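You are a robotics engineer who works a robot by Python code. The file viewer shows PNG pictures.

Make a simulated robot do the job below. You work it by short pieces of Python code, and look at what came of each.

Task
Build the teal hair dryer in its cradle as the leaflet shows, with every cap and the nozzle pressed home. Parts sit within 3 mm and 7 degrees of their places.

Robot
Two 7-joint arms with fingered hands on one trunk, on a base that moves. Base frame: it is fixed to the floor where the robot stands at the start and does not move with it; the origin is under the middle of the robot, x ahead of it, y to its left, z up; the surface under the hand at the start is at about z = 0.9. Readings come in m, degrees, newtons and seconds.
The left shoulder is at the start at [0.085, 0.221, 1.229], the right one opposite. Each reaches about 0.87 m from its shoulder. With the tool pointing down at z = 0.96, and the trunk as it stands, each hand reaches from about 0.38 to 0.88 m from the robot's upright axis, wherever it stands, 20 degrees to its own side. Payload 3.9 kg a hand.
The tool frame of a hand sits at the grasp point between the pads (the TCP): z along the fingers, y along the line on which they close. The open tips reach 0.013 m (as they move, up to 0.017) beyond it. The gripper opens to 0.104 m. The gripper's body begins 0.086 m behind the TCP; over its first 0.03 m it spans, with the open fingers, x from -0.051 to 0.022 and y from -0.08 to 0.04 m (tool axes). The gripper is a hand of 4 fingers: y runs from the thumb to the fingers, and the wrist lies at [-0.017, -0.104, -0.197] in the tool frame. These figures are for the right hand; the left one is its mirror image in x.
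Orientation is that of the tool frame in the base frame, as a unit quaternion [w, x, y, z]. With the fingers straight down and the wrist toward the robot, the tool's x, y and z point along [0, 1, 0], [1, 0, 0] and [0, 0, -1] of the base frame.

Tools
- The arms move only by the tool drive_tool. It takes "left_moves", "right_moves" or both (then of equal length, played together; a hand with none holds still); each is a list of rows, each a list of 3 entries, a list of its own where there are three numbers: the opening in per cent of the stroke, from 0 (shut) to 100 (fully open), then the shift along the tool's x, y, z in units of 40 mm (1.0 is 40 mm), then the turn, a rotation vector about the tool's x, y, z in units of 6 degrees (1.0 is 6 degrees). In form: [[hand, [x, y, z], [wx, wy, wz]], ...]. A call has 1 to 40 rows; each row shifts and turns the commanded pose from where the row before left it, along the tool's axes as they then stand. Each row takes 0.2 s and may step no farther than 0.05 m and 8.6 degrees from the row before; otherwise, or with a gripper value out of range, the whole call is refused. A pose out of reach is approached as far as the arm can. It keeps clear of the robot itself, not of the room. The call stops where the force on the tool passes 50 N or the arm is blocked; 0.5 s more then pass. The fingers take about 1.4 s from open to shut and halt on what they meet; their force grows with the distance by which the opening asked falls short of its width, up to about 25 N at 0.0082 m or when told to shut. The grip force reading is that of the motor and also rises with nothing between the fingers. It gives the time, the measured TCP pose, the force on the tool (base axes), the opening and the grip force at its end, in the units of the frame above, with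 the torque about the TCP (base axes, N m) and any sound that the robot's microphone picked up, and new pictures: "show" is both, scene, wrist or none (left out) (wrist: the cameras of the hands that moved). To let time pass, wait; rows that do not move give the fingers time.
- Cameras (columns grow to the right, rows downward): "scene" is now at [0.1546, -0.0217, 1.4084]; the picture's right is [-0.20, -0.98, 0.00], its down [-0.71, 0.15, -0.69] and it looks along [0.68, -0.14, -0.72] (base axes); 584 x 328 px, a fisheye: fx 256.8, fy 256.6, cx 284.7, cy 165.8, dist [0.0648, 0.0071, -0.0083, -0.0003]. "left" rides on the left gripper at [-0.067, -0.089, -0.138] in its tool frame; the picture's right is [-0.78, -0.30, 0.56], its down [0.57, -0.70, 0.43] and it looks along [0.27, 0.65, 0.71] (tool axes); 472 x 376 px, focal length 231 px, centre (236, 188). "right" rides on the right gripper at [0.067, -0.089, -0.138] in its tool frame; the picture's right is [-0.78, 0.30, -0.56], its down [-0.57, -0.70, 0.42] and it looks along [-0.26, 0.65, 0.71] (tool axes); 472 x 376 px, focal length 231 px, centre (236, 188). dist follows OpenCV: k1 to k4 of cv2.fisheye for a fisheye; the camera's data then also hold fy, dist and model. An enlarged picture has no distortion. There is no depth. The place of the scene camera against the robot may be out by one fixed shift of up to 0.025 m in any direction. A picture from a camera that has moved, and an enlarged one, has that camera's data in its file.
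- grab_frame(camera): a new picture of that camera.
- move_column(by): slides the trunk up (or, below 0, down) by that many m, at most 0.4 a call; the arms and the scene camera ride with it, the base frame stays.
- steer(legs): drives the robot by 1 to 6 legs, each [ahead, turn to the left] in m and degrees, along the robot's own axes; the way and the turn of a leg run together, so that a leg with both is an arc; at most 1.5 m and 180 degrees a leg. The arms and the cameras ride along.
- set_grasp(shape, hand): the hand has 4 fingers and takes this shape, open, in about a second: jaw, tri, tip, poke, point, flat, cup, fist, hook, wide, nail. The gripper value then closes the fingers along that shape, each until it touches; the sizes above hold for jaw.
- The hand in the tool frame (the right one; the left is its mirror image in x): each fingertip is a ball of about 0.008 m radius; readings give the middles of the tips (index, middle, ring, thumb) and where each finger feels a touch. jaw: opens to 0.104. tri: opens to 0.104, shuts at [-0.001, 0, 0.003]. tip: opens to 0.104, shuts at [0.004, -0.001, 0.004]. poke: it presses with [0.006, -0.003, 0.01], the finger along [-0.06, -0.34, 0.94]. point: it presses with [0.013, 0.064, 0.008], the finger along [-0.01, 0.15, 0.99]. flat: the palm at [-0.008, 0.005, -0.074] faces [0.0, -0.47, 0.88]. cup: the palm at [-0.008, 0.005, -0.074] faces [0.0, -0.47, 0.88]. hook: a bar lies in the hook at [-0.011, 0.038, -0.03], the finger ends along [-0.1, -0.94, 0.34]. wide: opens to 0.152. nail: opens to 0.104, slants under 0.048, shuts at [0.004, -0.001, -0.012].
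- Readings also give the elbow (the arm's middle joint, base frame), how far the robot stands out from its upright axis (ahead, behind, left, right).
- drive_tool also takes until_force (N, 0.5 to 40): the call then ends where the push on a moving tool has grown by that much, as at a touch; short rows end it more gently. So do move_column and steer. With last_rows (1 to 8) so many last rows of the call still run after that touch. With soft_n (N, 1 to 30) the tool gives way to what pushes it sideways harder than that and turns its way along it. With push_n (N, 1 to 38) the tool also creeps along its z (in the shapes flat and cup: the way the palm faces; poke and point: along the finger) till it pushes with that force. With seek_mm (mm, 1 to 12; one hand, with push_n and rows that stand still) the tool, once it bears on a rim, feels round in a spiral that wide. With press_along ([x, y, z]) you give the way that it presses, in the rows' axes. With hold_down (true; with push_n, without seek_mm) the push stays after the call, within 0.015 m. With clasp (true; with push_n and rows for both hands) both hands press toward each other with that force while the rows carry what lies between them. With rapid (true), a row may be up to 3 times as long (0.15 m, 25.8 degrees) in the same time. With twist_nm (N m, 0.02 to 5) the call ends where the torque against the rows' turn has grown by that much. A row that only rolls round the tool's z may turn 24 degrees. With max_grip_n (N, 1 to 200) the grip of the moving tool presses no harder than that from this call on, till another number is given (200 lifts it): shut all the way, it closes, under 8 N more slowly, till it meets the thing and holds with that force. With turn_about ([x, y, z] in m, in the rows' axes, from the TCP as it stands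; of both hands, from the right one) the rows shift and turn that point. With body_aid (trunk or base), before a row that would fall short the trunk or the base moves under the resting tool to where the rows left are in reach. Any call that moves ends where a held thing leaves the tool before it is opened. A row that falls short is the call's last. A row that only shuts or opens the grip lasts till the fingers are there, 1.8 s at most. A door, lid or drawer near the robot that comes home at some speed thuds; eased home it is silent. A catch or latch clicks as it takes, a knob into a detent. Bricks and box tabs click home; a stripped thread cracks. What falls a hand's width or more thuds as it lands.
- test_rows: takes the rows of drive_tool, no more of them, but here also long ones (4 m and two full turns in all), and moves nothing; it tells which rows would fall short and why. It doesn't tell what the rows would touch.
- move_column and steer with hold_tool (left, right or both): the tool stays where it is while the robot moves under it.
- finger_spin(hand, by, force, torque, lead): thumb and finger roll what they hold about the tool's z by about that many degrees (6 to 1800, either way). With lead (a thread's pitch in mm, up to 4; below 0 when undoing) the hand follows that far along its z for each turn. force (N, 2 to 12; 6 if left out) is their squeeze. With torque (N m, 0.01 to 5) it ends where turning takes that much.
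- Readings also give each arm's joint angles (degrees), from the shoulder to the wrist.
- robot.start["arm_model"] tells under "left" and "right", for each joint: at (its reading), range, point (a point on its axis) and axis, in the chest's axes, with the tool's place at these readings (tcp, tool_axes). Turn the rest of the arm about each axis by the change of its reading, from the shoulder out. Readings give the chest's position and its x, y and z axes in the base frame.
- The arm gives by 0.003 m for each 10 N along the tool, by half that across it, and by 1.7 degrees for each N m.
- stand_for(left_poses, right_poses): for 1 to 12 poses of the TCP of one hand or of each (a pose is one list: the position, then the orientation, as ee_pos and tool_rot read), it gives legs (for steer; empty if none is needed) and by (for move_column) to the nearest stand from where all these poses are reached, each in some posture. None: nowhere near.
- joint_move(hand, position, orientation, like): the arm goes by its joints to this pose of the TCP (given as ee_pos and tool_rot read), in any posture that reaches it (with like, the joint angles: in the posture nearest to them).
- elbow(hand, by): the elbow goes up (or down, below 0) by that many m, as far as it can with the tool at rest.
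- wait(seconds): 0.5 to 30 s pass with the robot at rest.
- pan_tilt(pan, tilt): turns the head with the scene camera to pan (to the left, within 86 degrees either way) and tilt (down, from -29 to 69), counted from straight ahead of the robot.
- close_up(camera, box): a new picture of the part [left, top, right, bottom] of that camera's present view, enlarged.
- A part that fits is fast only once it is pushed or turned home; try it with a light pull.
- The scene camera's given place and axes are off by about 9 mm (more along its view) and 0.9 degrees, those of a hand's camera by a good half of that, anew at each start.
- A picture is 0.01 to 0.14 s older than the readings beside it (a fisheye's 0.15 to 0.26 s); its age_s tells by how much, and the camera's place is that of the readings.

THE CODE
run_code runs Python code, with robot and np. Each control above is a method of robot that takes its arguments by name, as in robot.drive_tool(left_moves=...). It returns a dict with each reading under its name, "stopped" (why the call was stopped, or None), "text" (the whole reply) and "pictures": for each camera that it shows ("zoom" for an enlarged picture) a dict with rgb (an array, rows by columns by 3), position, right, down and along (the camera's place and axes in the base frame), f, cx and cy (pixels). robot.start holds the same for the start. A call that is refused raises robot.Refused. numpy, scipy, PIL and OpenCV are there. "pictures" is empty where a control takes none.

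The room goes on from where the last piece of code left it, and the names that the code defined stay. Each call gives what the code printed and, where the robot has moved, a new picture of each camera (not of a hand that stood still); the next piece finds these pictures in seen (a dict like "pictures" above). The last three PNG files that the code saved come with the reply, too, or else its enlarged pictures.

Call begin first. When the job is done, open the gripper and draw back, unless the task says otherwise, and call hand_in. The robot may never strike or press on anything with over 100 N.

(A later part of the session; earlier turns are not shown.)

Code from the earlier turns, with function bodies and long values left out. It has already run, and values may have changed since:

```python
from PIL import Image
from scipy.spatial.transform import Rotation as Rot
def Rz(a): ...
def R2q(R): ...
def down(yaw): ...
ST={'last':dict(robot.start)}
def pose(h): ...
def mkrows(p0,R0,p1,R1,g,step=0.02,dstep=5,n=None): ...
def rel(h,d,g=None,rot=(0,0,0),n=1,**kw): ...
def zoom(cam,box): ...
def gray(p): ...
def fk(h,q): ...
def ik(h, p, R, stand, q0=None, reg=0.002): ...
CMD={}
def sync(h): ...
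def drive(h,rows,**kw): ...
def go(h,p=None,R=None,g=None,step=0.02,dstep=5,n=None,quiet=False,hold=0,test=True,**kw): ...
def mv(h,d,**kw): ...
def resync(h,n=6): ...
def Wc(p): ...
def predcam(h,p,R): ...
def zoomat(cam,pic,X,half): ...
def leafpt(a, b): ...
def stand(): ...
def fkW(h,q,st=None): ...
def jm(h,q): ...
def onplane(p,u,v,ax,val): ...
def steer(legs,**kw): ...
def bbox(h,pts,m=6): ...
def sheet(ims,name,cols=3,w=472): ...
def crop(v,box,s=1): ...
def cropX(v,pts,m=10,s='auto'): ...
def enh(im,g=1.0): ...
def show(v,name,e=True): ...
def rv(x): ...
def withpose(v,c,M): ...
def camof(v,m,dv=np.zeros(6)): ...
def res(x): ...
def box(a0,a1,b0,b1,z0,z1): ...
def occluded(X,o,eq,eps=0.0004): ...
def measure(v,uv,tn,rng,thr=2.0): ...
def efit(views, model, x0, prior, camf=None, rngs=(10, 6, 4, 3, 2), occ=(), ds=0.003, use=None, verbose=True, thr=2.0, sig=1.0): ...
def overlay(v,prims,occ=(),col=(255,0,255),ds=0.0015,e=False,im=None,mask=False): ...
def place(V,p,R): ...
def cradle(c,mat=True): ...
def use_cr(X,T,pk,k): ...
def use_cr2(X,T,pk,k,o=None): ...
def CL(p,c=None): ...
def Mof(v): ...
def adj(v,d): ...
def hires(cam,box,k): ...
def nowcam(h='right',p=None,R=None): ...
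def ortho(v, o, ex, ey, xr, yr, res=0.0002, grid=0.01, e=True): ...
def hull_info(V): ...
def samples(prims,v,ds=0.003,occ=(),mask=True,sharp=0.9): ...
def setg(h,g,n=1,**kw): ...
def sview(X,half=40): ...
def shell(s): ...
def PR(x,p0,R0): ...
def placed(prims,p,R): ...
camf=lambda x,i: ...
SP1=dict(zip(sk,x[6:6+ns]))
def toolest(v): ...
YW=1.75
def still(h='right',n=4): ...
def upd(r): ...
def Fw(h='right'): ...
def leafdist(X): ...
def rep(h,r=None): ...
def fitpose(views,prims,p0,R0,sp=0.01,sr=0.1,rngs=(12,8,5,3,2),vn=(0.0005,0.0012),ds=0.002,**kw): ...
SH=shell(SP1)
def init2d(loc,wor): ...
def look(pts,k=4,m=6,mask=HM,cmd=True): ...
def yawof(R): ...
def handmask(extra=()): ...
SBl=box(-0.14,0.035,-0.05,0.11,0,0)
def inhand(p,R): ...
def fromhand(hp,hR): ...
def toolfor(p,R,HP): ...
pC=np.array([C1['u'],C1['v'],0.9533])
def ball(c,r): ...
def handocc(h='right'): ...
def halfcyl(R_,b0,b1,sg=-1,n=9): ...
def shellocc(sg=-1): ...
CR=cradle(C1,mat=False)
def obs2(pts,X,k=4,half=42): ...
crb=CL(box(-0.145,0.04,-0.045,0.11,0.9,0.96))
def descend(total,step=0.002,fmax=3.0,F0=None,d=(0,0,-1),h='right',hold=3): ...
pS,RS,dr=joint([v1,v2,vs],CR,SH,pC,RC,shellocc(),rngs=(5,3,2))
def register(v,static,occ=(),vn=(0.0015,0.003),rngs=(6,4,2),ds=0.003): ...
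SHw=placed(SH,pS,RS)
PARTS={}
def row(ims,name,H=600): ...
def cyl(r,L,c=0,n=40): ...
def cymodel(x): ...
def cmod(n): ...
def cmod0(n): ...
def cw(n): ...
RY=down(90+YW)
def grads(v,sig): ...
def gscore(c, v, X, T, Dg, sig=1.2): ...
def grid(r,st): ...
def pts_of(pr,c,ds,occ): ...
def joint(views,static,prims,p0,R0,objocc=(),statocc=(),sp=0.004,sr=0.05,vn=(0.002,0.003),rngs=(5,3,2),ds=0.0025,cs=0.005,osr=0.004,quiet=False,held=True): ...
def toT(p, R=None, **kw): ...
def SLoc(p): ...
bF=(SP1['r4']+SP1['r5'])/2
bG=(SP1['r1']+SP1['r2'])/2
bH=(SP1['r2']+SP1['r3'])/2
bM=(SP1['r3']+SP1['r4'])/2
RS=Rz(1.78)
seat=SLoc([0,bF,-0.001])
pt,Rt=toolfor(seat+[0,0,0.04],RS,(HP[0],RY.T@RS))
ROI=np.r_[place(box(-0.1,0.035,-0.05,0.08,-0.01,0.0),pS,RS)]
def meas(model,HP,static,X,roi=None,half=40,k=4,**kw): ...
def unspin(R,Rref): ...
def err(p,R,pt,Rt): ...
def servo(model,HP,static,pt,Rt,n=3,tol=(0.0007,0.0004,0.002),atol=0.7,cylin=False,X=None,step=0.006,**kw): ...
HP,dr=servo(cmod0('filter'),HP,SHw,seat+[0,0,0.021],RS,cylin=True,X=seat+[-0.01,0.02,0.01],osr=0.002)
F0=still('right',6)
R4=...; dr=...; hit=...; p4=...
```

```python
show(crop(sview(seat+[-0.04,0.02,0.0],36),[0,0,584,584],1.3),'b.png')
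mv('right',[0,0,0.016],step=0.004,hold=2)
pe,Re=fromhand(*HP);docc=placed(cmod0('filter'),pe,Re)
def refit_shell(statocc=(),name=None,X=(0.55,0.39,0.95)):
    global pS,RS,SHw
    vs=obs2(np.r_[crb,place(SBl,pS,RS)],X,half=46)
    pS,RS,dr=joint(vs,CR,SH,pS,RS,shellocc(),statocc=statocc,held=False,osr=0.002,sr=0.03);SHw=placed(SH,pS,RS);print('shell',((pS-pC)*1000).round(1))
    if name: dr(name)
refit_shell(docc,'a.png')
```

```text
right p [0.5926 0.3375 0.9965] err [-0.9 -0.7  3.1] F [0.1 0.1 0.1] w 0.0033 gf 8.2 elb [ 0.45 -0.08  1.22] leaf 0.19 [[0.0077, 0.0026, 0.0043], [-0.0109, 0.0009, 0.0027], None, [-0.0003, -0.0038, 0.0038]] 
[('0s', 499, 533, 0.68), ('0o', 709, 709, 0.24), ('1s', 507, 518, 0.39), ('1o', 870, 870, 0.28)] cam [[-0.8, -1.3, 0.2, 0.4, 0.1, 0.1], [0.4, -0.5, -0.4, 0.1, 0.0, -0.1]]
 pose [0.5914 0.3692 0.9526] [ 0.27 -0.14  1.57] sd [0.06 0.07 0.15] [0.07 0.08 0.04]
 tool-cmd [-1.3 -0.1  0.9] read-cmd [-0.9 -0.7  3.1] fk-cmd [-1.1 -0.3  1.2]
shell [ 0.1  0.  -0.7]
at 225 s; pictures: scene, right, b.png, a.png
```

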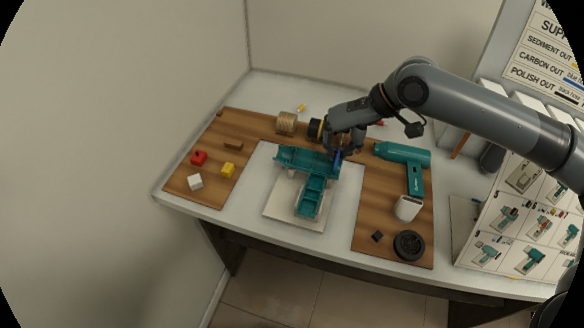

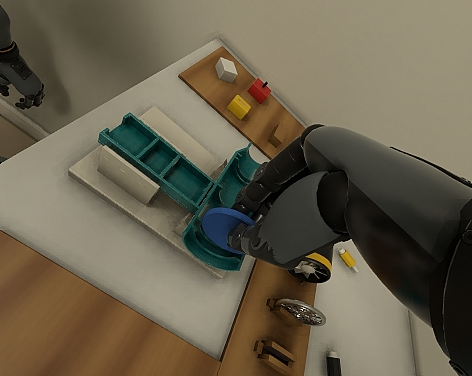

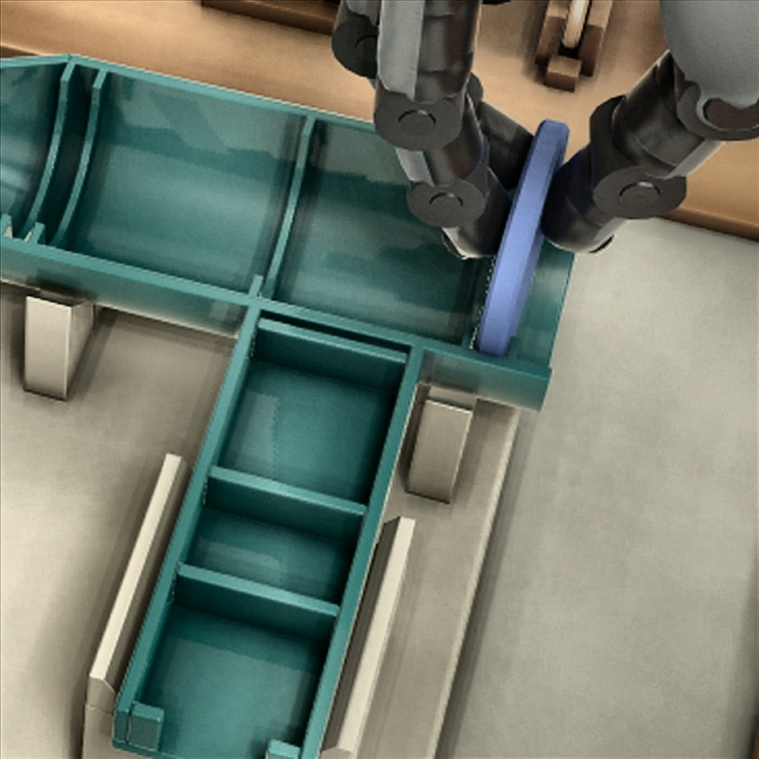

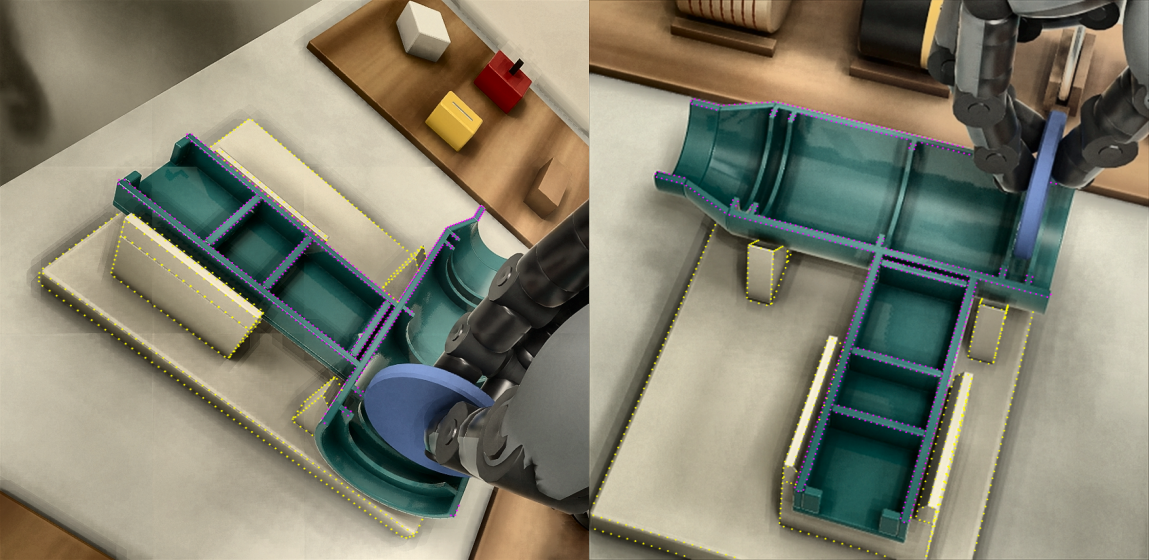

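```python
RS=Rz(1.65);pS=np.array([0.5912,0.3693,0.953]);SHw=placed(SH,pS,RS)
def insert(model,HP,static,seat,Rt,hs,tol=(0.001,0.0004),atol=0.8,cylin=False,X=None,fmax=1.2,maxit=4,gain=0.7,**kw):
    F0=still('right',8);h_prev=None
    for h in hs:
        for it in range(maxit):
            go('right',*toolfor(seat+[0,0,h],Rt,HP),step=0.004,dstep=2,hold=4,quiet=True);F=Fw()-F0
            with contextlib.redirect_stdout(io.StringIO()):
                p,R,dr=meas(model,HP,static,seat if X is None else X,quiet=True,**kw)
            if cylin: R=unspin(R,Rt)
            e=Rt.T@(p-seat);a=np.degrees(Rot.from_matrix(Rt.T@R).as_rotvec())
            print('h %.1f'%(h*1000),'e',(e*1000).round(2),'a',a.round(2),'F',F.round(1))
            if np.linalg.norm(F)>fmax and F[2]>0.6*fmax: print('CONTACT');return HP,dr,True
            N=inhand(p,R);HP=(HP[0]+gain*(N[0]-HP[0]),HP[1]@rv(gain*Rot.from_matrix(HP[1].T@N[1]).as_rotvec()))
            if (abs(e[:2])<tol).all() and abs(a).max()<atol: break
    return HP,dr,False
import io,contextlib
seat=SLoc([0,bF,-0.001]);XS=seat+[-0.02,0.02,0.01]
p4,R4,dr=meas(cmod0('filter'),HP,SHw,XS,osr=0.003);HP=inhand(p4,unspin(R4,RS))
HP,dr,hit=insert(cmod0('filter'),HP,SHw,seat,RS,[0.021,0.019,0.0175,0.016,0.0145,0.013],cylin=True,X=XS,osr=0.002);dr('a.png',H=500)
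```

```text
[('0s', 341, 341, 0.25), ('0o', 104, 113, 0.31), ('1s', 366, 370, 0.27), ('1o', 151, 163, 0.37)] cam [[-1.0, -0.0, 1.7, 0.0, 0.1, 0.2], [1.4, -0.6, -0.1, 0.0, 0.1, 0.0]]
 pose [0.5919 0.3373 0.9761] [-0.76 -0.1   0.77] sd [0.13 0.1  0.22] [0.14 1.89 0.15]
 tool-cmd [-1.5  0.2  1.7] read-cmd [-0.9 -0.7  3.1] fk-cmd [-1.1 -0.3  1.2]
h 21.0 e [ 0.35 -1.02 21.86] a [-1.21  0.    1.08] F [ 0.  -0.2 -0.5]
h 21.0 e [-0.62 -0.31 20.21] a [-0.97  0.    0.73] F [-0.1 -0.1 -0.1]
h 21.0 e [ 0.77  0.34 21.08] a [-0.36  0.    0.19] F [-0.1 -0.1  0. ]
h 19.0 e [-0.33  0.06 18.71] a [-0.09  0.    0.4 ] F [-0.3  0.1  0.1]
h 17.5 e [ 0.06  0.29 17.2 ] a [ 0.78 -0.   -0.88] F [-0.2 -0.5  0.2]
h 17.5 e [ 0.29  0.19 17.93] a [ 0.32  0.   -0.42] F [-0.3 -0.5  0.2]
h 16.0 e [ 0.4   0.78 16.79] a [-0.06  0.   -0.06] F [-0.   0.2  0. ]
h 16.0 e [ 0.87 -0.09 15.33] a [-0.01 -0.   -0.12] F [-0.1 -0.4  0.1]
h 14.5 e [ 0.01 -0.47 15.33] a [-0.05  0.   -0.05] F [-0.1 -0.1  0.2]
h 14.5 e [-0.63  0.49 14.22] a [ 0.83 -0.    0.5 ] F [ 0.2 -0.2  0.2]
h 14.5 e [-0.58  0.17 14.11] a [ 0.44 -0.    0.54] F [-0.2 -0.5 -0. ]
h 13.0 e [-0.21 -0.01 12.77] a [-0.43  0.   -0.84] F [-0.1 -0.   0.1]
h 13.0 e [ 0.23 -0.74 12.87] a [-0.04  0.   -0.18] F [-0.1 -0.1 -0.1]
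h 13.0 e [ 0.38 -0.55 12.79] a [-0.15 -0.    0.73] F [-0.2 -0.5 -0.1]
h 13.0 e [ 0.1   0.33 13.82] a [-0.2  -0.    0.28] F [ 0.1 -0.   0.4]
at 244 s; pictures: scene, right, a.png
```

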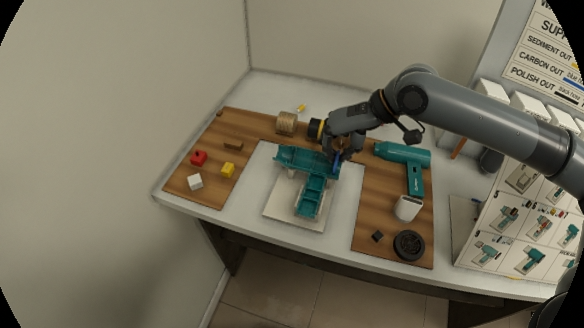

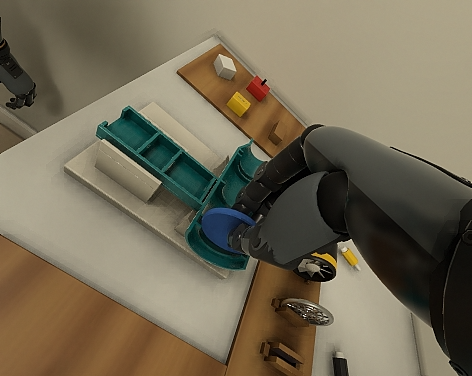

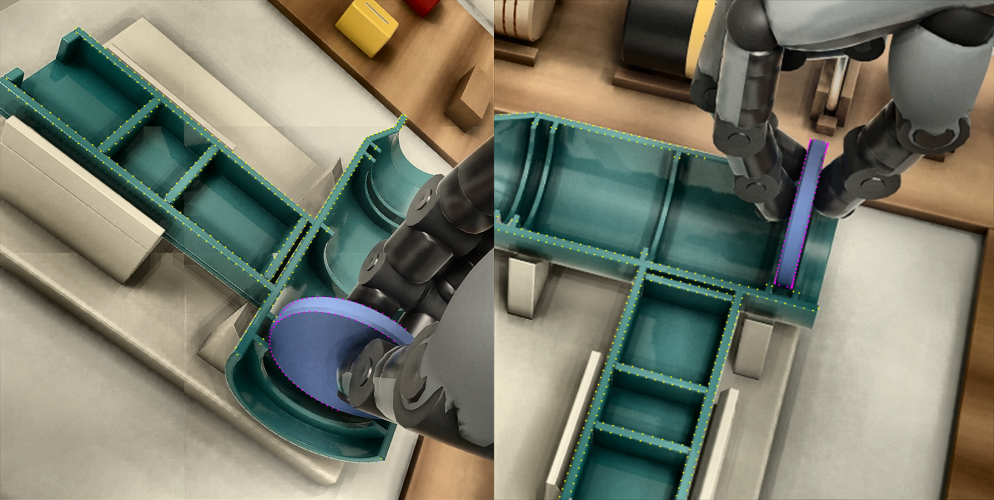

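```python
HP,dr,hit=insert(cmod0('filter'),HP,SHw,seat,RS,[0.0115,0.01,0.008,0.006,0.004,0.002,0.0005],tol=(0.001,0.0008),atol=1.2,maxit=2,cylin=True,X=XS,osr=0.002,gain=0.5,fmax=1.5);dr('a.png',H=500);rep('right')
```

```text
h 11.5 e [ 0.42 -0.53 11.34] a [-0.06 -0.    0.38] F [-0.1 -0.3  0. ]
h 10.0 e [-0.52 -0.56 10.15] a [ 0.53 -0.    0.24] F [-0.1  0.3 -0. ]
h 8.0 e [-0.73 -0.08  7.66] a [-0.12  0.   -1.09] F [-0.1 -0.2  0.2]
h 6.0 e [-0.68 -0.11  5.63] a [-0.11  0.   -0.49] F [-0.  -0.1  0.2]
h 4.0 e [0.41 0.14 3.75] a [-0.15  0.   -0.05] F [-0.  -0.1  0.2]
h 2.0 e [0.64 0.15 0.92] a [-0.38  0.    0.64] F [-0.1 -0.1  0.2]
h 0.5 e [ 0.12  0.4  -0.1 ] a [0.32 0.   0.5 ] F [-0.1  0.2  0.3]
right p [0.5927 0.339  0.972 ] err [-0.5  0.   1.4] F [-0.1  0.2  0.1] w 0.0043 gf 7.6 elb [ 0.45 -0.08  1.21] leaf 0.19 [[0.0085, 0.0029, 0.0025], [-0.0104, 0.0017, 0.003], None, [-0.0006, -0.0038, 0.0025]]
at 253 s; pictures: scene, right, a.png
```

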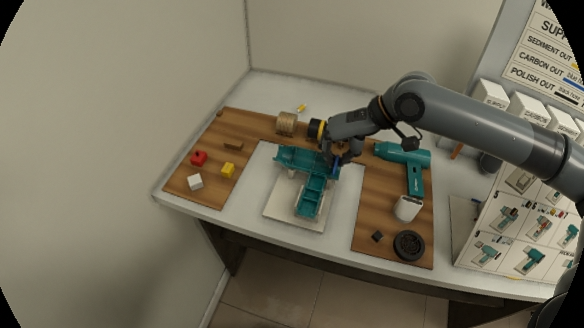

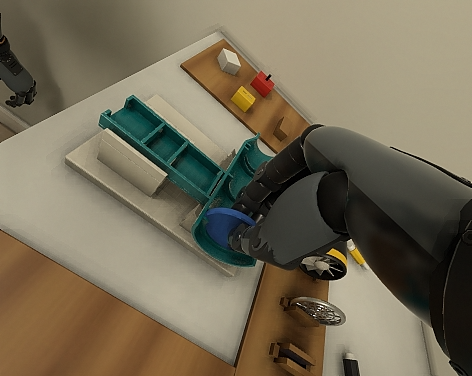

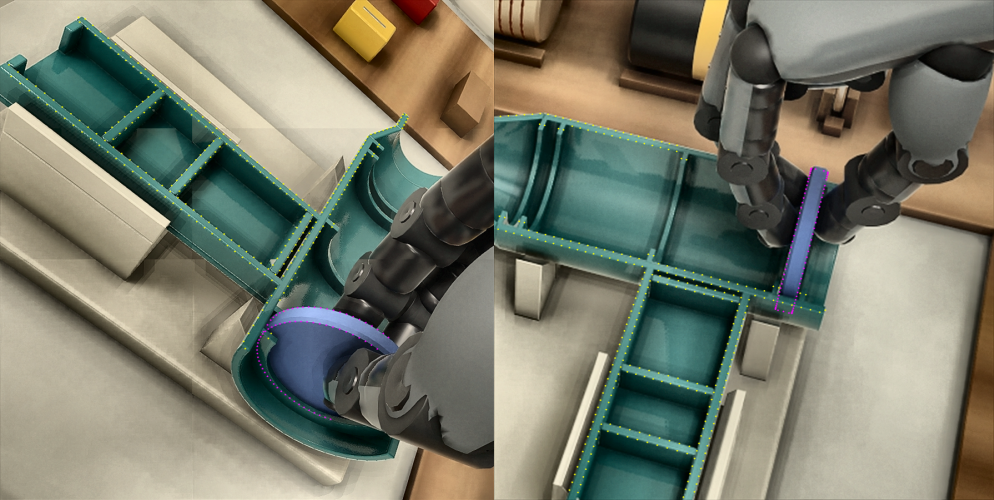

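```python
setg('right',20);still('right',2);rep('right')
mv('right',[0,0,0.03],step=0.006,quiet=True);mv('right',[0,0,0.015],quiet=True)
PARTS['filter'].update(p=seat.copy(),R=RS.copy())
q=PARTS['grille']
go('right',q['p']+[0,0,0.085],RY,hold=1)
go('right',q['p']+[0,-0.001,0.045],hold=2)
ROIg=np.r_[place(SBl,pS,RS)[[2,3,4,5,6,7]],box(0.69,0.76,0.32,0.44,0.905,0.96)]
vs=obs2(ROIg,[0.67,0.36,0.95],half=45)
p4,R4,dr=joint(vs,SHw+cw('motor')+cw('filter'),cmod0('grille'),q['p'],q['R'],sp=0.002,sr=0.01,held=False);print(((p4-q['p'])*1000).round(1));dr('a.png')
```

```text
right p [0.5927 0.339  0.972 ] err [-0.4  0.1  1.4] F [ 0.1 -0.3 -0.1] w 0.0215 gf 0.0 elb [ 0.45 -0.08  1.21] leaf 0.19  
right p [0.7228 0.3431 1.0149] err [-0.7  1.1 -0.8] F [-0.8  0.7  0.8] w 0.0215 gf 0.0 elb [ 0.49 -0.01  1.2 ] leaf 0.15  
right p [0.7227 0.3413 0.9757] err [-0.8  0.3 -0. ] F [ 0.1  0.2 -0.1] w 0.0215 gf 0.0 elb [ 0.49 -0.01  1.19] leaf 0.15  
[('0s', 325, 361, 0.25), ('0o', 95, 116, 0.26), ('1s', 364, 410, 0.33), ('1o', 168, 183, 0.11)] cam [[-1.3, -0.5, -1.7, 0.3, -0.1, -0.1], [1.6, -2.3, 1.8, 0.1, 0.2, 0.2]]
 pose [0.7238 0.3425 0.9291] [0.33 0.01 1.88] sd [0.13 0.12 0.28] [0.15 0.56 0.14]
 tool-cmd [-1.   0.3 -1. ] read-cmd [-0.8  0.3 -0. ] fk-cmd [-1.1 -0.  -0.3]
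[ 0.2  0.5 -1.6]
at 260 s; pictures: scene, right, a.png
```

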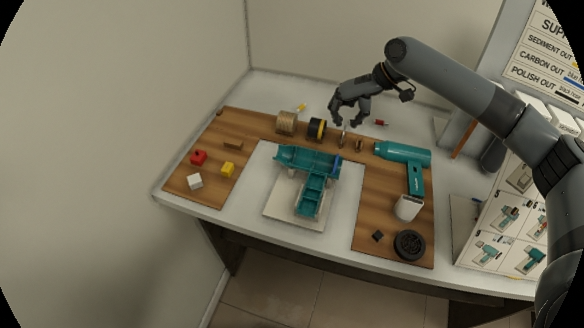

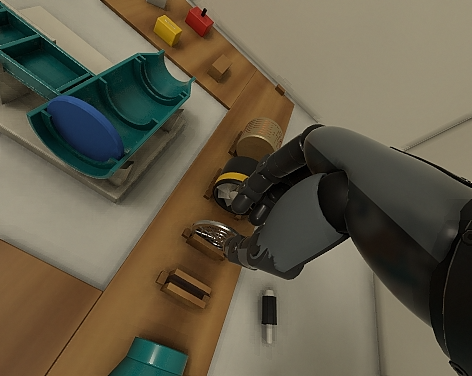

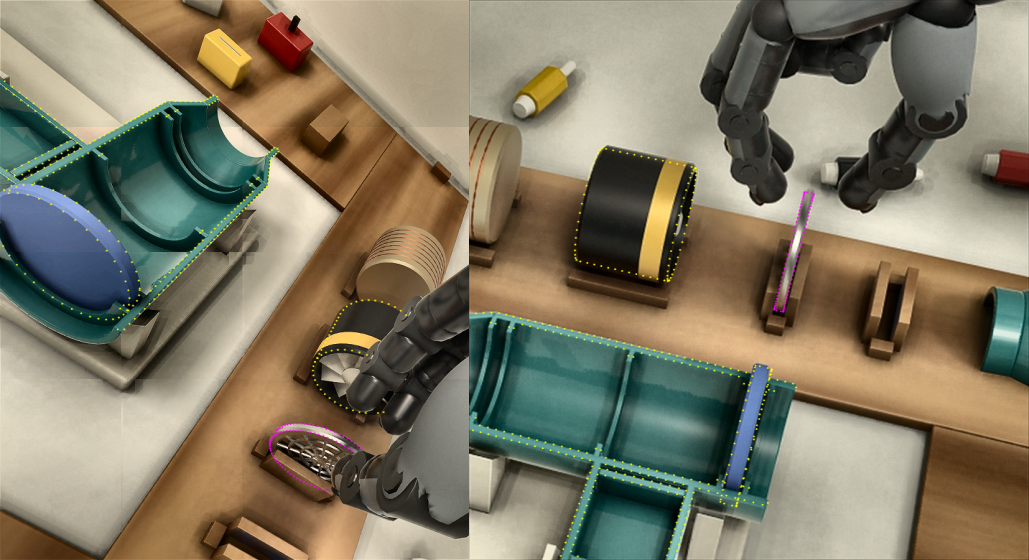

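```python
tgt=p4+[0,0.001,0.0195]
toT(tgt+[0,0,0.005],step=0.006,hold=2)
vs=obs2(ROIg,[0.67,0.36,0.95],half=45)
p4,R4,dr=joint(vs,SHw+cw('motor')+cw('filter'),cmod0('grille'),q['p'],q['R'],sp=0.002,sr=0.01,held=False,quiet=True);print(((p4-q['p'])*1000).round(1))
assert np.linalg.norm((p4-q['p'])[:2])<0.003
toT(p4+[0,0.001,0.0195],step=0.004,hold=2)
setg('right',10,max_grip_n=8);setg('right',0,max_grip_n=8);still();rep('right')
HP=(np.array([0.0005,-0.001,0.0195]),RY.T@RS)
mv('right',[0,0,0.02],step=0.004,hold=2);mv('right',[0,0,0.06],step=0.01,hold=1,quiet=True)
seat=SLoc([0,bG,-0.001]);XS=seat+[-0.02,-0.02,0.01]
pt,Rt=toolfor(seat+[0,0,0.045],RS,HP)
go('right',pt+[0,0,0.012],RY,step=0.015,quiet=True);go('right',pt,hold=2)
ROI=place(box(-0.1,0.035,-0.045,0.108,-0.01,0.0),pS,RS)
p4,R4,dr=meas(cmod0('grille'),HP,SHw,XS,statocc=cw('filter'));dr('a.png')
```

```text
right p [0.7238 0.3429 0.957 ] err [-0.9 -0.2  2.4] F [ 0.1  0.2 -0.3] w 0.0215 gf 0.1 elb [ 0.49 -0.01  1.18] leaf 0.14  
 pose [0.7237 0.3425 0.9289] [ 0.29 -0.03  1.86] sd [0.13 0.13 0.28] [0.15 0.56 0.14]
 tool-cmd [-1.2  0.3  1.9] read-cmd [-0.9 -0.2  2.4] fk-cmd [-0.6 -0.1  3.4]
[ 0.2  0.5 -1.8]
right p [0.7233 0.3422 0.9492] err [-1.7 -1.   2.7] F [ 0.1 -0.4  0. ] w 0.0215 gf 0.1 elb [ 0.49 -0.01  1.18] leaf 0.13  
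right p [0.7235 0.342  0.9491] err [-1.5 -1.2  2.6] F [-0.2 -0.1  0.1] w 0.0001 gf 7.8 elb [ 0.49 -0.01  1.18] leaf 0.14 [[0.0068, 0.0021, 0.0045], [-0.0108, 0.0029, 0.0041], None, [0.0, -0.0018, 0.0025]] 
right p [0.7245 0.3428 0.9679] err [-0.5 -0.4  1.4] F [-0.3 -0.5 -0.3] w 0.0001 gf 8.1 elb [ 0.5  -0.01  1.19] leaf 0.14 [[0.0086, 0.003, 0.0044], [-0.0112, 0.0007, 0.0036], None, [0.0001, -0.0021, 0.0033]] 
right p [0.5884 0.4424 1.0212] err [-1.2  1.   4.7] F [ 0.1 -0.2 -0.3] w 0.0001 gf 8.0 elb [0.5 0.  1.2] leaf 0.15 [[0.008, 0.0022, 0.0034], [-0.0111, 0.0008, 0.0042], None, [0.0005, -0.0019, 0.003]] 
[('0s', 397, 397, 0.31), ('0o', 100, 113, 0.44), ('1s', 372, 373, 0.25), ('1o', 150, 159, 0.63)] cam [[-1.4, -0.8, 3.6, 0.2, 0.1, 0.1], [1.9, -0.4, -0.3, 0.0, 0.1, 0.0]]
 pose [0.5867 0.4409 1.0014] [-0.98  1.46  0.32] sd [0.15 0.15 0.24] [0.17 1.81 0.23]
 tool-cmd [-1.7 -0.3  3.9] read-cmd [-1.2  1.   4.7] fk-cmd [-1.3 -0.3  3.5]
at 272 s; pictures: scene, right, a.png
```

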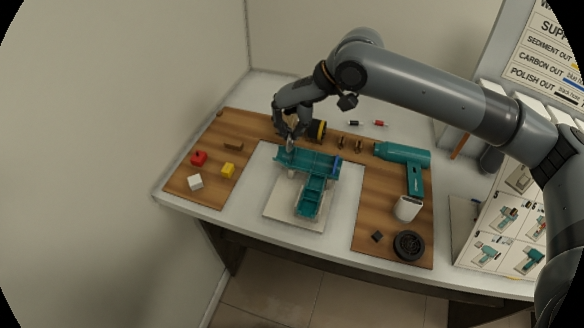

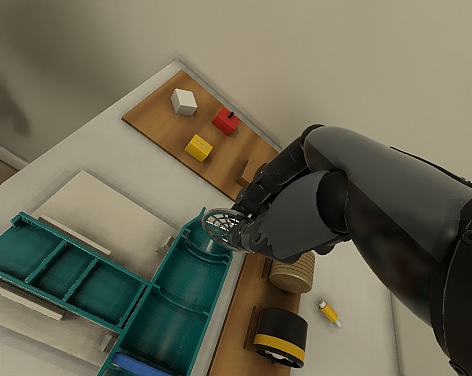

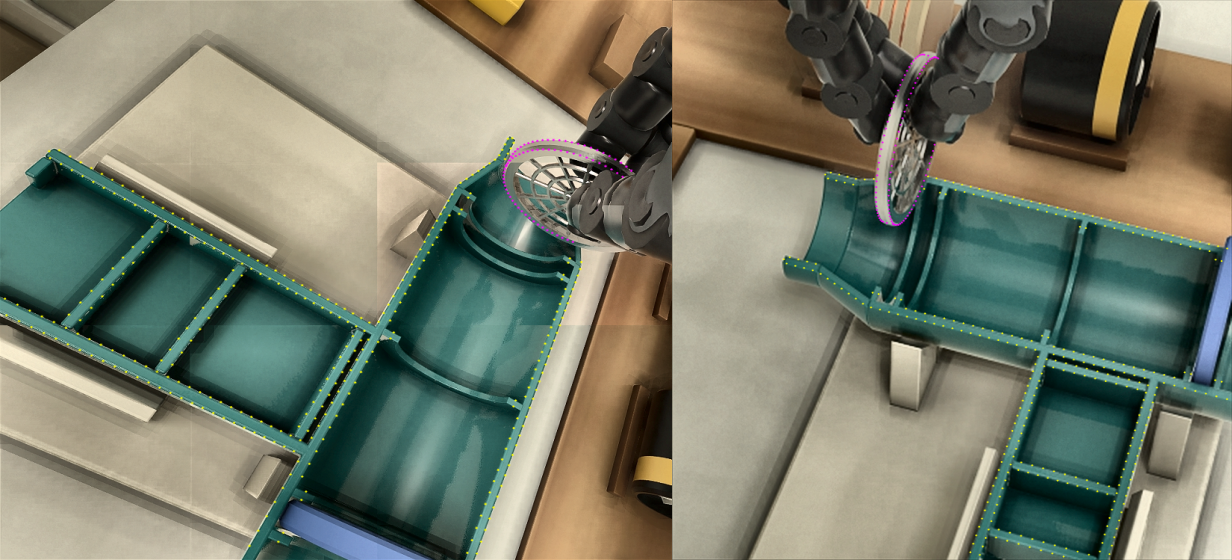

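```python
SIL={0}
HP=inhand(p4,unspin(R4,RS))
go('right',*toolfor(seat+[0,0,0.026],RS,HP),step=0.006,hold=2)
p4,R4,dr=meas(cmod('grille'),HP,SHw,XS,statocc=cw('filter'),osr=0.003,half=32,k=5);R4=unspin(R4,RS);err(p4,R4,seat,RS);dr('a.png',place(box(-0.032,0.032,-0.012,0.012,-0.03,0.03),p4,RS),H=700)
```

```text
right p [0.5924 0.4425 0.9958] err [0.3 1.7 2.7] F [ 0.2 -0.  -0.3] w 0.0001 gf 8.0 elb [0.5  0.   1.19] leaf 0.14 [[0.0086, 0.0019, 0.0036], [-0.0115, 0.0008, 0.0036], None, [0.0001, -0.0009, 0.0036]] 
[('0s', 378, 378, 0.38), ('0o', 71, 76, 0.14), ('1s', 295, 300, 0.27), ('1o', 95, 100, 0.62)] cam [[-0.9, 1.0, 1.9, 0.0, -0.2, -0.2], [1.4, -0.9, 0.9, 0.0, 0.2, -0.0]]
 pose [0.5909 0.4407 0.9769] [-1.09 -0.14 -0.21] sd [0.09 0.14 0.2 ] [0.14 1.53 0.21]
 tool-cmd [-0.1  0.9  2.1] read-cmd [0.3 1.7 2.7] fk-cmd [0.2 1.1 2.1]
 ERR mm [ 1.79  0.21 24.95] deg [-1.09 -0.   -1.87]
at 273 s; pictures: scene, right, a.png
```

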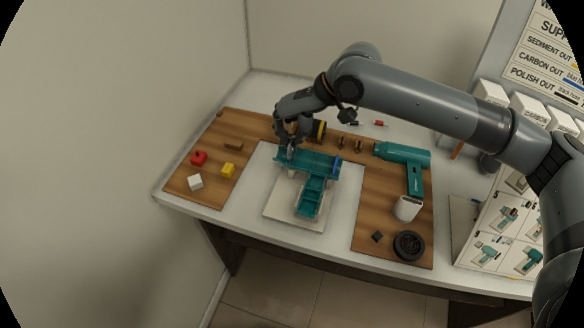

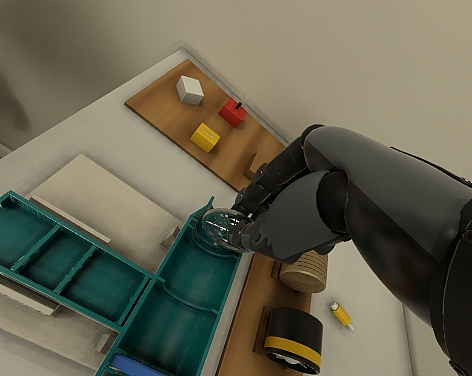

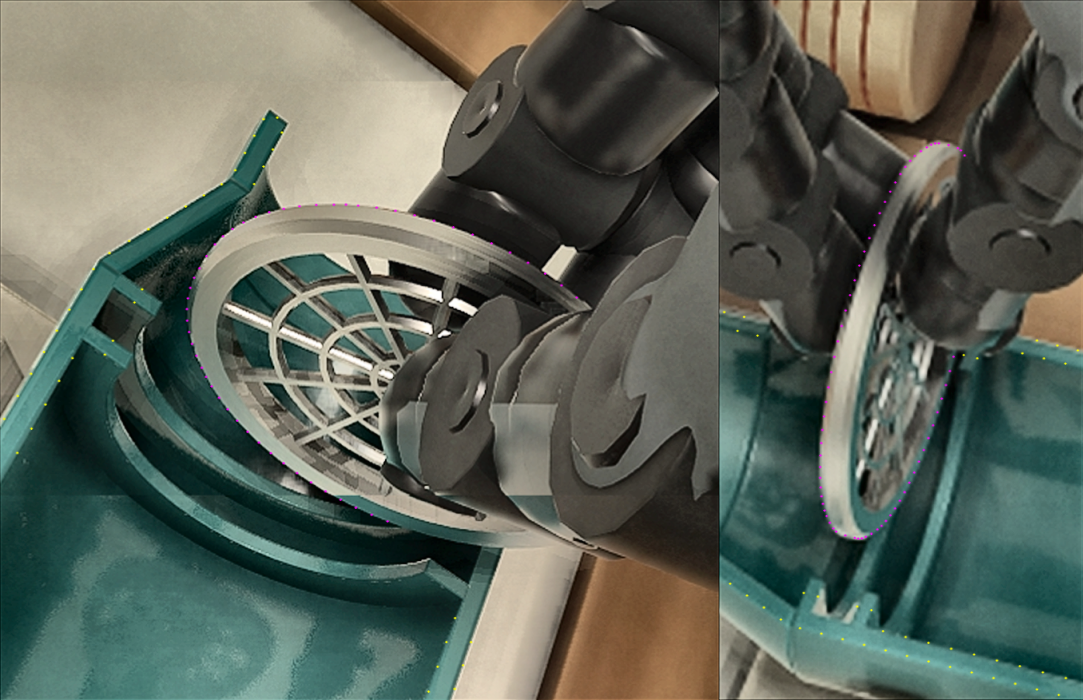

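```python
HP=inhand(p4,R4)
SHb=[L for L in SHw if ((L-pS)@RS)[:,0].min()>-0.08]
kwG=dict(cylin=True,X=XS,osr=0.002,half=34,statocc=cw('filter'),roi=place(box(-0.08,0.035,-0.02,0.108,-0.01,0.0),pS,RS))
HP,dr,hit=insert(cmod('grille'),HP,SHb,seat,RS,[0.021,0.0185,0.017,0.0155,0.014,0.0125],**kwG);dr('a.png',H=500)
```

```text
h 21.0 e [ 0.45 -0.38 20.2 ] a [-0.26 -0.    0.12] F [ 0.  -0.4  0.3]
h 18.5 e [-0.75  0.5  17.9 ] a [-0.27 -0.    0.1 ] F [-0.3  0.3 -0.1]
h 18.5 e [-0.06  0.09 17.59] a [ 0.03 -0.    0.13] F [ 0.1 -0.  -0.1]
h 17.0 e [ 0.29 -0.83 17.46] a [-0.54 -0.    0.48] F [-0.1 -0.  -0.1]
h 17.0 e [ 0.37 -0.88 17.34] a [-0.38  0.   -0.  ] F [-0.1 -0.1  0.2]
h 17.0 e [ 0.19  0.07 17.15] a [0.03 0.   0.03] F [-0.1 -0.4  0.1]
h 15.5 e [-0.18 -0.07 15.53] a [ 0.09 -0.   -0.02] F [ 0.1  0.  -0.1]
h 14.0 e [-1.02 -0.27 13.28] a [-0.05 -0.    0.  ] F [0.  0.1 0.1]
h 14.0 e [-0.03  0.19 14.12] a [-0.06 -0.    0.02] F [-0.2 -0.   0.1]
h 12.5 e [-0.03  0.11 12.1 ] a [ 0.03 -0.   -0.01] F [-0.3 -0.  -0.2]
at 286 s; pictures: scene, right, a.png
```

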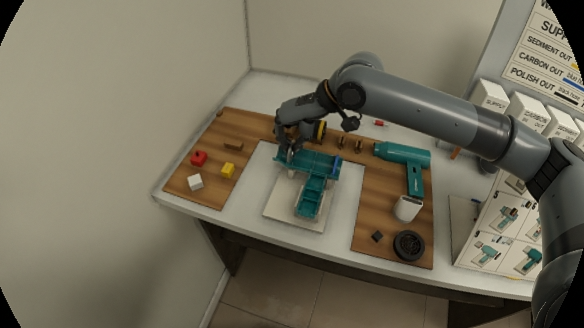

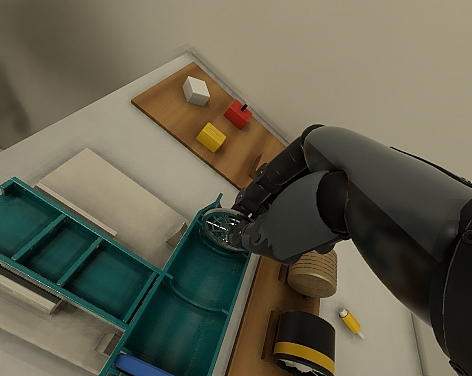

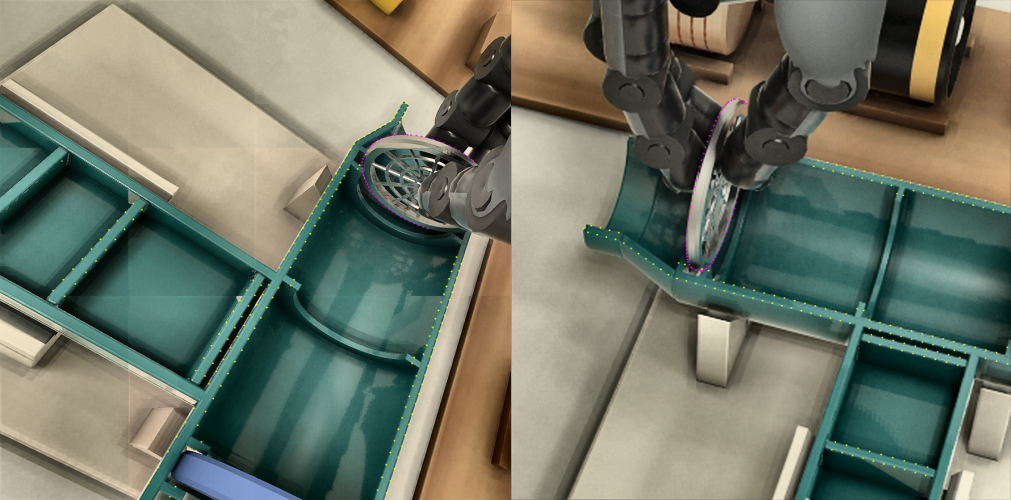

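```python
HP,dr,hit=insert(cmod('grille'),HP,SHb,seat,RS,[0.0105,0.0085,0.006,0.004,0.002,0.0003],tol=(0.001,0.0008),atol=1.2,maxit=2,gain=0.5,fmax=1.5,**kwG);dr('a.png',H=450);rep('right')
```

```text
h 10.5 e [ 0.07  0.13 11.54] a [ 0.11  0.   -0.01] F [0.3 0.2 0.2]
h 8.5 e [ 0.24 -0.1   9.22] a [ 0.5  -0.   -0.38] F [ 0.  -0.2  0.6]
h 6.0 e [0.45 0.15 5.73] a [ 0.19  0.   -0.44] F [-0.2  0.1  0.4]
h 4.0 e [ 0.4  -0.52  4.46] a [ 0.58 -0.    0.25] F [ 0.  -0.1  0.3]
h 2.0 e [0.2  0.33 3.12] a [ 0.31 -0.    0.32] F [ 0.3 -0.   0.6]
h 0.3 e [-0.36 -0.26  0.73] a [ 0.61 -0.   -0.02] F [0.1 0.1 1.1]
right p [0.5906 0.44   0.9705] err [ 0.5 -1.2  2. ] F [-0.   0.   0.8] w 0.0001 gf 7.6 elb [ 0.5  -0.    1.18] leaf 0.14 [[0.0083, 0.0026, 0.0042], [-0.011, -0.0001, 0.0041], None, [0.0003, -0.0018, 0.0024]]
at 295 s; pictures: scene, right, a.png
```

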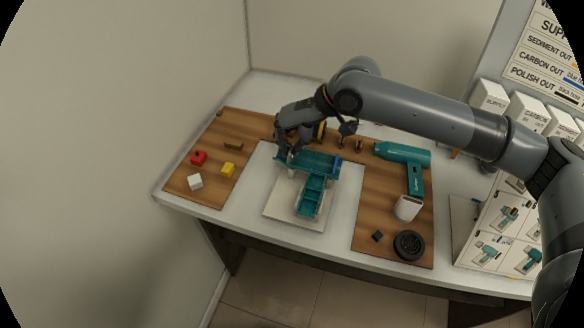

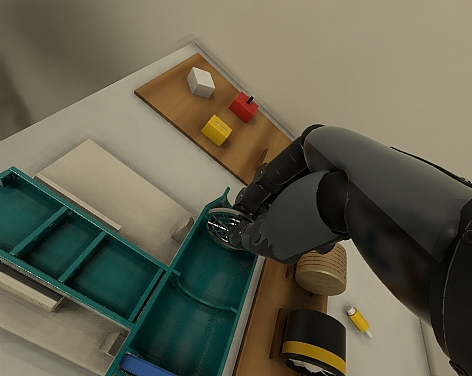

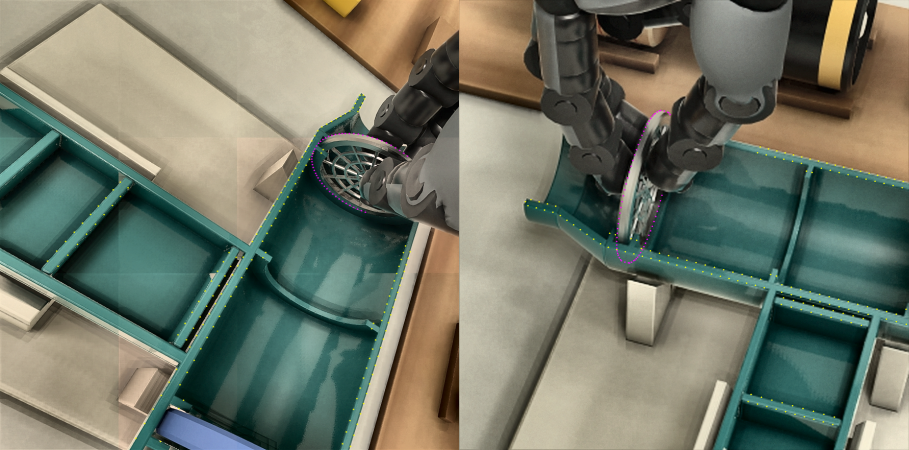

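```python
show(crop(sview(seat+[-0.03,-0.02,0.0],36),[0,0,584,584],1.2),'b.png')
setg('right',18);still('right',2);rep('right')
mv('right',[0,0,0.03],step=0.006,quiet=True);mv('right',[0,0,0.03],quiet=True)
PARTS['grille'].update(p=seat.copy(),R=RS.copy())
go('right',[0.64,0.32,1.05],down(75),g=100,hold=2)
SIL=set()
refit_shell(cw('grille')+cw('filter'),'a.png')
```

```text
right p [0.5907 0.4401 0.9701] err [ 0.6 -1.2  1.6] F [ 0.1 -0.1  0.2] w 0.016 gf 0.0 elb [ 0.5  -0.    1.18] leaf 0.14  
right p [0.6394 0.319  1.0536] err [-0.6 -1.   3.6] F [-0.1  0.1  0.2] w 0.0956 gf 0.0 elb [ 0.45 -0.09  1.25] leaf 0.22  
[('0s', 495, 510, 0.47), ('0o', 907, 911, 0.16), ('1s', 476, 500, 0.33), ('1o', 913, 913, 0.23)] cam [[-0.9, -2.8, 1.4, 0.4, -0.1, 0.1], [0.5, -0.4, -0.1, 0.0, 0.1, -0.1]]
 pose [0.5913 0.3694 0.9528] [ 0.12 -0.11  1.64] sd [0.06 0.06 0.15] [0.07 0.08 0.04]
 tool-cmd [-1.  -1.8  2. ] read-cmd [-0.6 -1.   3.6] fk-cmd [-1.8 -1.2  3.3]
shell [ 0.   0.2 -0.5]
at 306 s; pictures: scene, right, b.png, a.png
```

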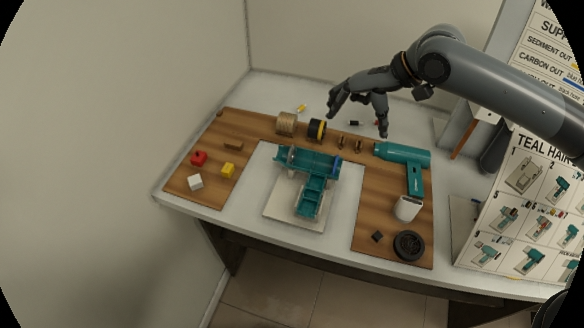

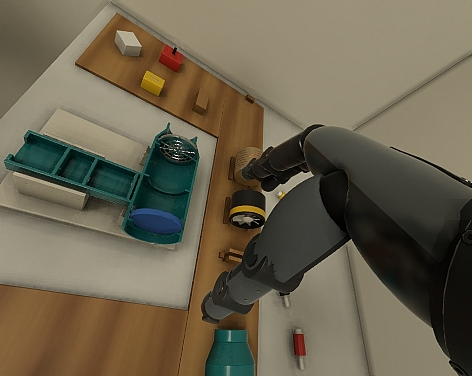

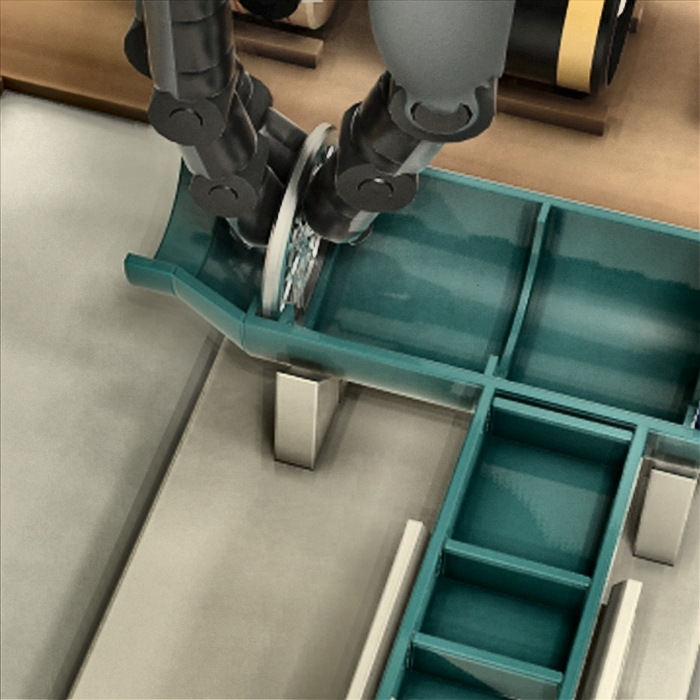

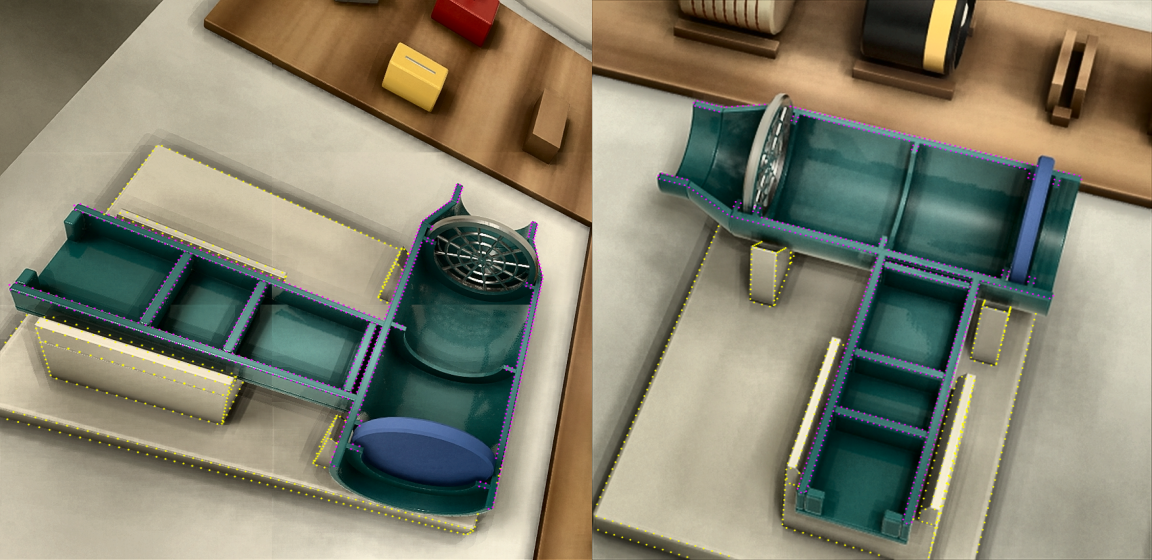

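```python
CMD['right']=(CMD['right'][0]+[-0.0007,0,0.002],CMD['right'][1])
RS=Rz(1.64);pS=np.array([0.5912,0.3694,0.953]);SHw=placed(SH,pS,RS)
R0_=down(YW);q=PARTS['heater']
go('right',[0.68,0.44,1.05],down(40),g=74)
go('right',q['p']+[0,0,0.09],R0_,hold=1)
go('right',q['p']+[0,0,0.05],hold=2)
ROIh=np.r_[place(box(-0.03,0.035,0.0,0.108,0,0),pS,RS),box(0.685,0.755,0.39,0.53,0.905,0.96)]
SIL={0}
vs=obs2(ROIh,[0.68,0.46,0.95],half=45)
p4,R4,dr=joint(vs,SHw+cw('motor'),cmod('heater'),q['p'],q['R'],sp=0.002,sr=0.01,held=False);print(((p4-q['p'])*1000).round(1));dr('a.png')
```

```text
right p [0.6797 0.4388 1.0509] err [-0.3 -1.2  0.9] F [ 0.5  0.2 -0.5] w 0.076 gf 0.1 elb [0.5  0.02 1.21] leaf 0.15  
right p [0.7185 0.4965 1.0205] err [-0.5  0.2 -0.2] F [-0.5 -0.   1.2] w 0.076 gf 0.1 elb [0.51 0.14 1.2 ] leaf 0.17  
right p [0.7215 0.4961 0.9787] err [ 2.5 -0.2 -2. ] F [-0.   0.2 -1. ] w 0.076 gf 0.1 elb [0.51 0.14 1.18] leaf 0.17  
[('0s', 6, 13, 1.35), ('0o', 138, 139, 0.12), ('1s', 258, 298, 0.31), ('1o', 146, 146, 0.18)] cam [[0.4, 0.2, -0.7, 0.0, -0.0, 0.0], [1.2, -1.7, -0.0, 0.1, 0.1, 0.1]]
 pose [0.7175 0.4964 0.932 ] [ 0.09 -0.    1.87] sd [0.31 0.18 0.33] [0.25 0.56 0.21]
 tool-cmd [ 0.5  0.3 -0.7] read-cmd [ 2.5 -0.2 -2. ] fk-cmd [ 1.2 -0.1 -1.2]
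[-1.5  0.1  1.3]
at 313 s; pictures: scene, right, a.png
```

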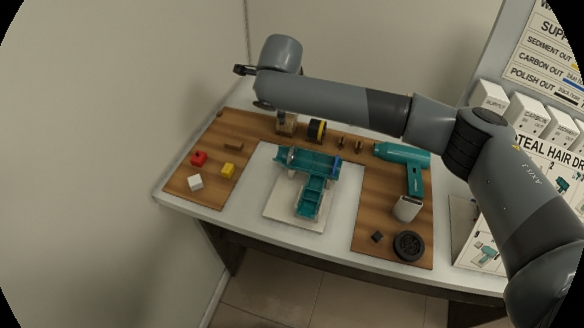

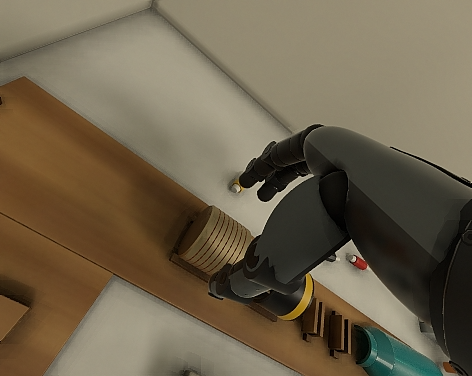

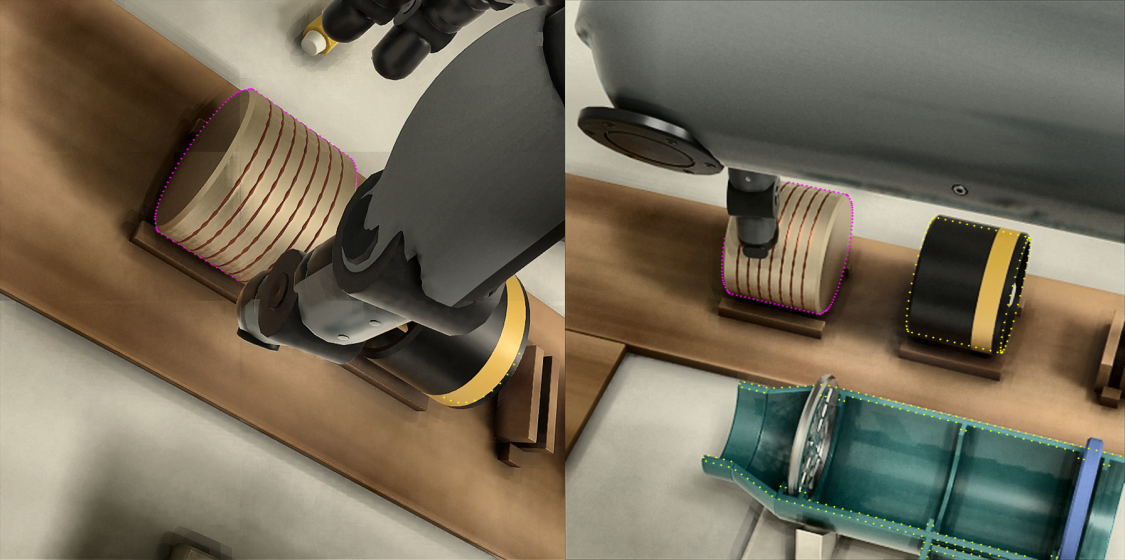

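```python
tgt=p4+[0.0008,0.0005,0.013]
toT(tgt+[0,0,0.008],step=0.008,hold=2,quiet=True)
vs=obs2(ROIh,[0.68,0.46,0.95],half=45)
p5,R5,dr=joint(vs,SHw+cw('motor'),cmod('heater'),p4,q['R'],sp=0.002,sr=0.01,held=False,quiet=True);print(((p5-q['p'])*1000).round(1))
assert np.linalg.norm((p5-q['p'])[:2])<0.004
toT(p5+[0.0008,0.0005,0.013],step=0.004,hold=2,g=62)
setg('right',54,max_grip_n=9);rep('right');setg('right',0,max_grip_n=9);still();rep('right');print(ST['last']['right_fingertips'])
mv('right',[0,0,0.008],step=0.002,hold=4);print(ST['last']['right_fingertips'])
HP=(np.array([-0.0005,-0.001,0.013]),R0_.T@RS)
pe,Re=fromhand(*HP)
v=look(place(cmod('heater')[0],pe,Re),4,mask=handmask());Image.fromarray(overlay(crop(v,[0,0,9999,9999],1.5),placed(cmod('heater'),pe,Re))).save('a.png')
```

```text
pose [0.7173 0.4964 0.9321] [0.1  0.02 1.84] sd [0.32 0.26 0.34] [0.29 0.56 0.24]
 tool-cmd [ 0.9 -1.2 -0.4] read-cmd [ 2.  -2.  -1.7] fk-cmd [ 1.6 -2.2 -0.6]
[-1.7  0.1  1.4]
right p [0.7174 0.4968 0.9457] err [ 0.2 -1.4  0.2] F [-0.2  0.3 -0. ] w 0.0633 gf 0.0 elb [0.51 0.14 1.16] leaf 0.16  
right p [0.7175 0.4967 0.9457] err [ 0.3 -1.5  0.2] F [ 0.2 -0.3 -0.2] w 0.0551 gf 0.0 elb [0.51 0.14 1.16] leaf 0.16  
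right p [0.7175 0.4966 0.946 ] err [ 0.3 -1.5  0.5] F [ 0.  -0.1  0.6] w 0.0445 gf 8.4 elb [0.51 0.14 1.16] leaf 0.16 [[0.0105, 0.025, 0.0063], [-0.0107, 0.025, 0.005], None, [-0.0001, -0.0259, 0.0044]] 
[[0.0104, 0.031, 0.0049], [-0.0112, 0.0314, 0.0039], [-0.0299, -0.0056, -0.0646], [0.0002, -0.0319, 0.0028]]
right p [0.7182 0.4983 0.9549] err [1.  0.2 1.4] F [-0.1  0.1 -0.6] w 0.0445 gf 9.2 elb [0.51 0.14 1.16] leaf 0.16 [[0.0097, 0.0254, 0.0062], [-0.0111, 0.0251, 0.005], None, [0.0006, -0.0259, 0.0039]] 
[[0.0104, 0.031, 0.0049], [-0.0112, 0.0314, 0.0039], [-0.0297, -0.0054, -0.0634], [0.0002, -0.0319, 0.0028]]
at 320 s; pictures: scene, right, a.png
```

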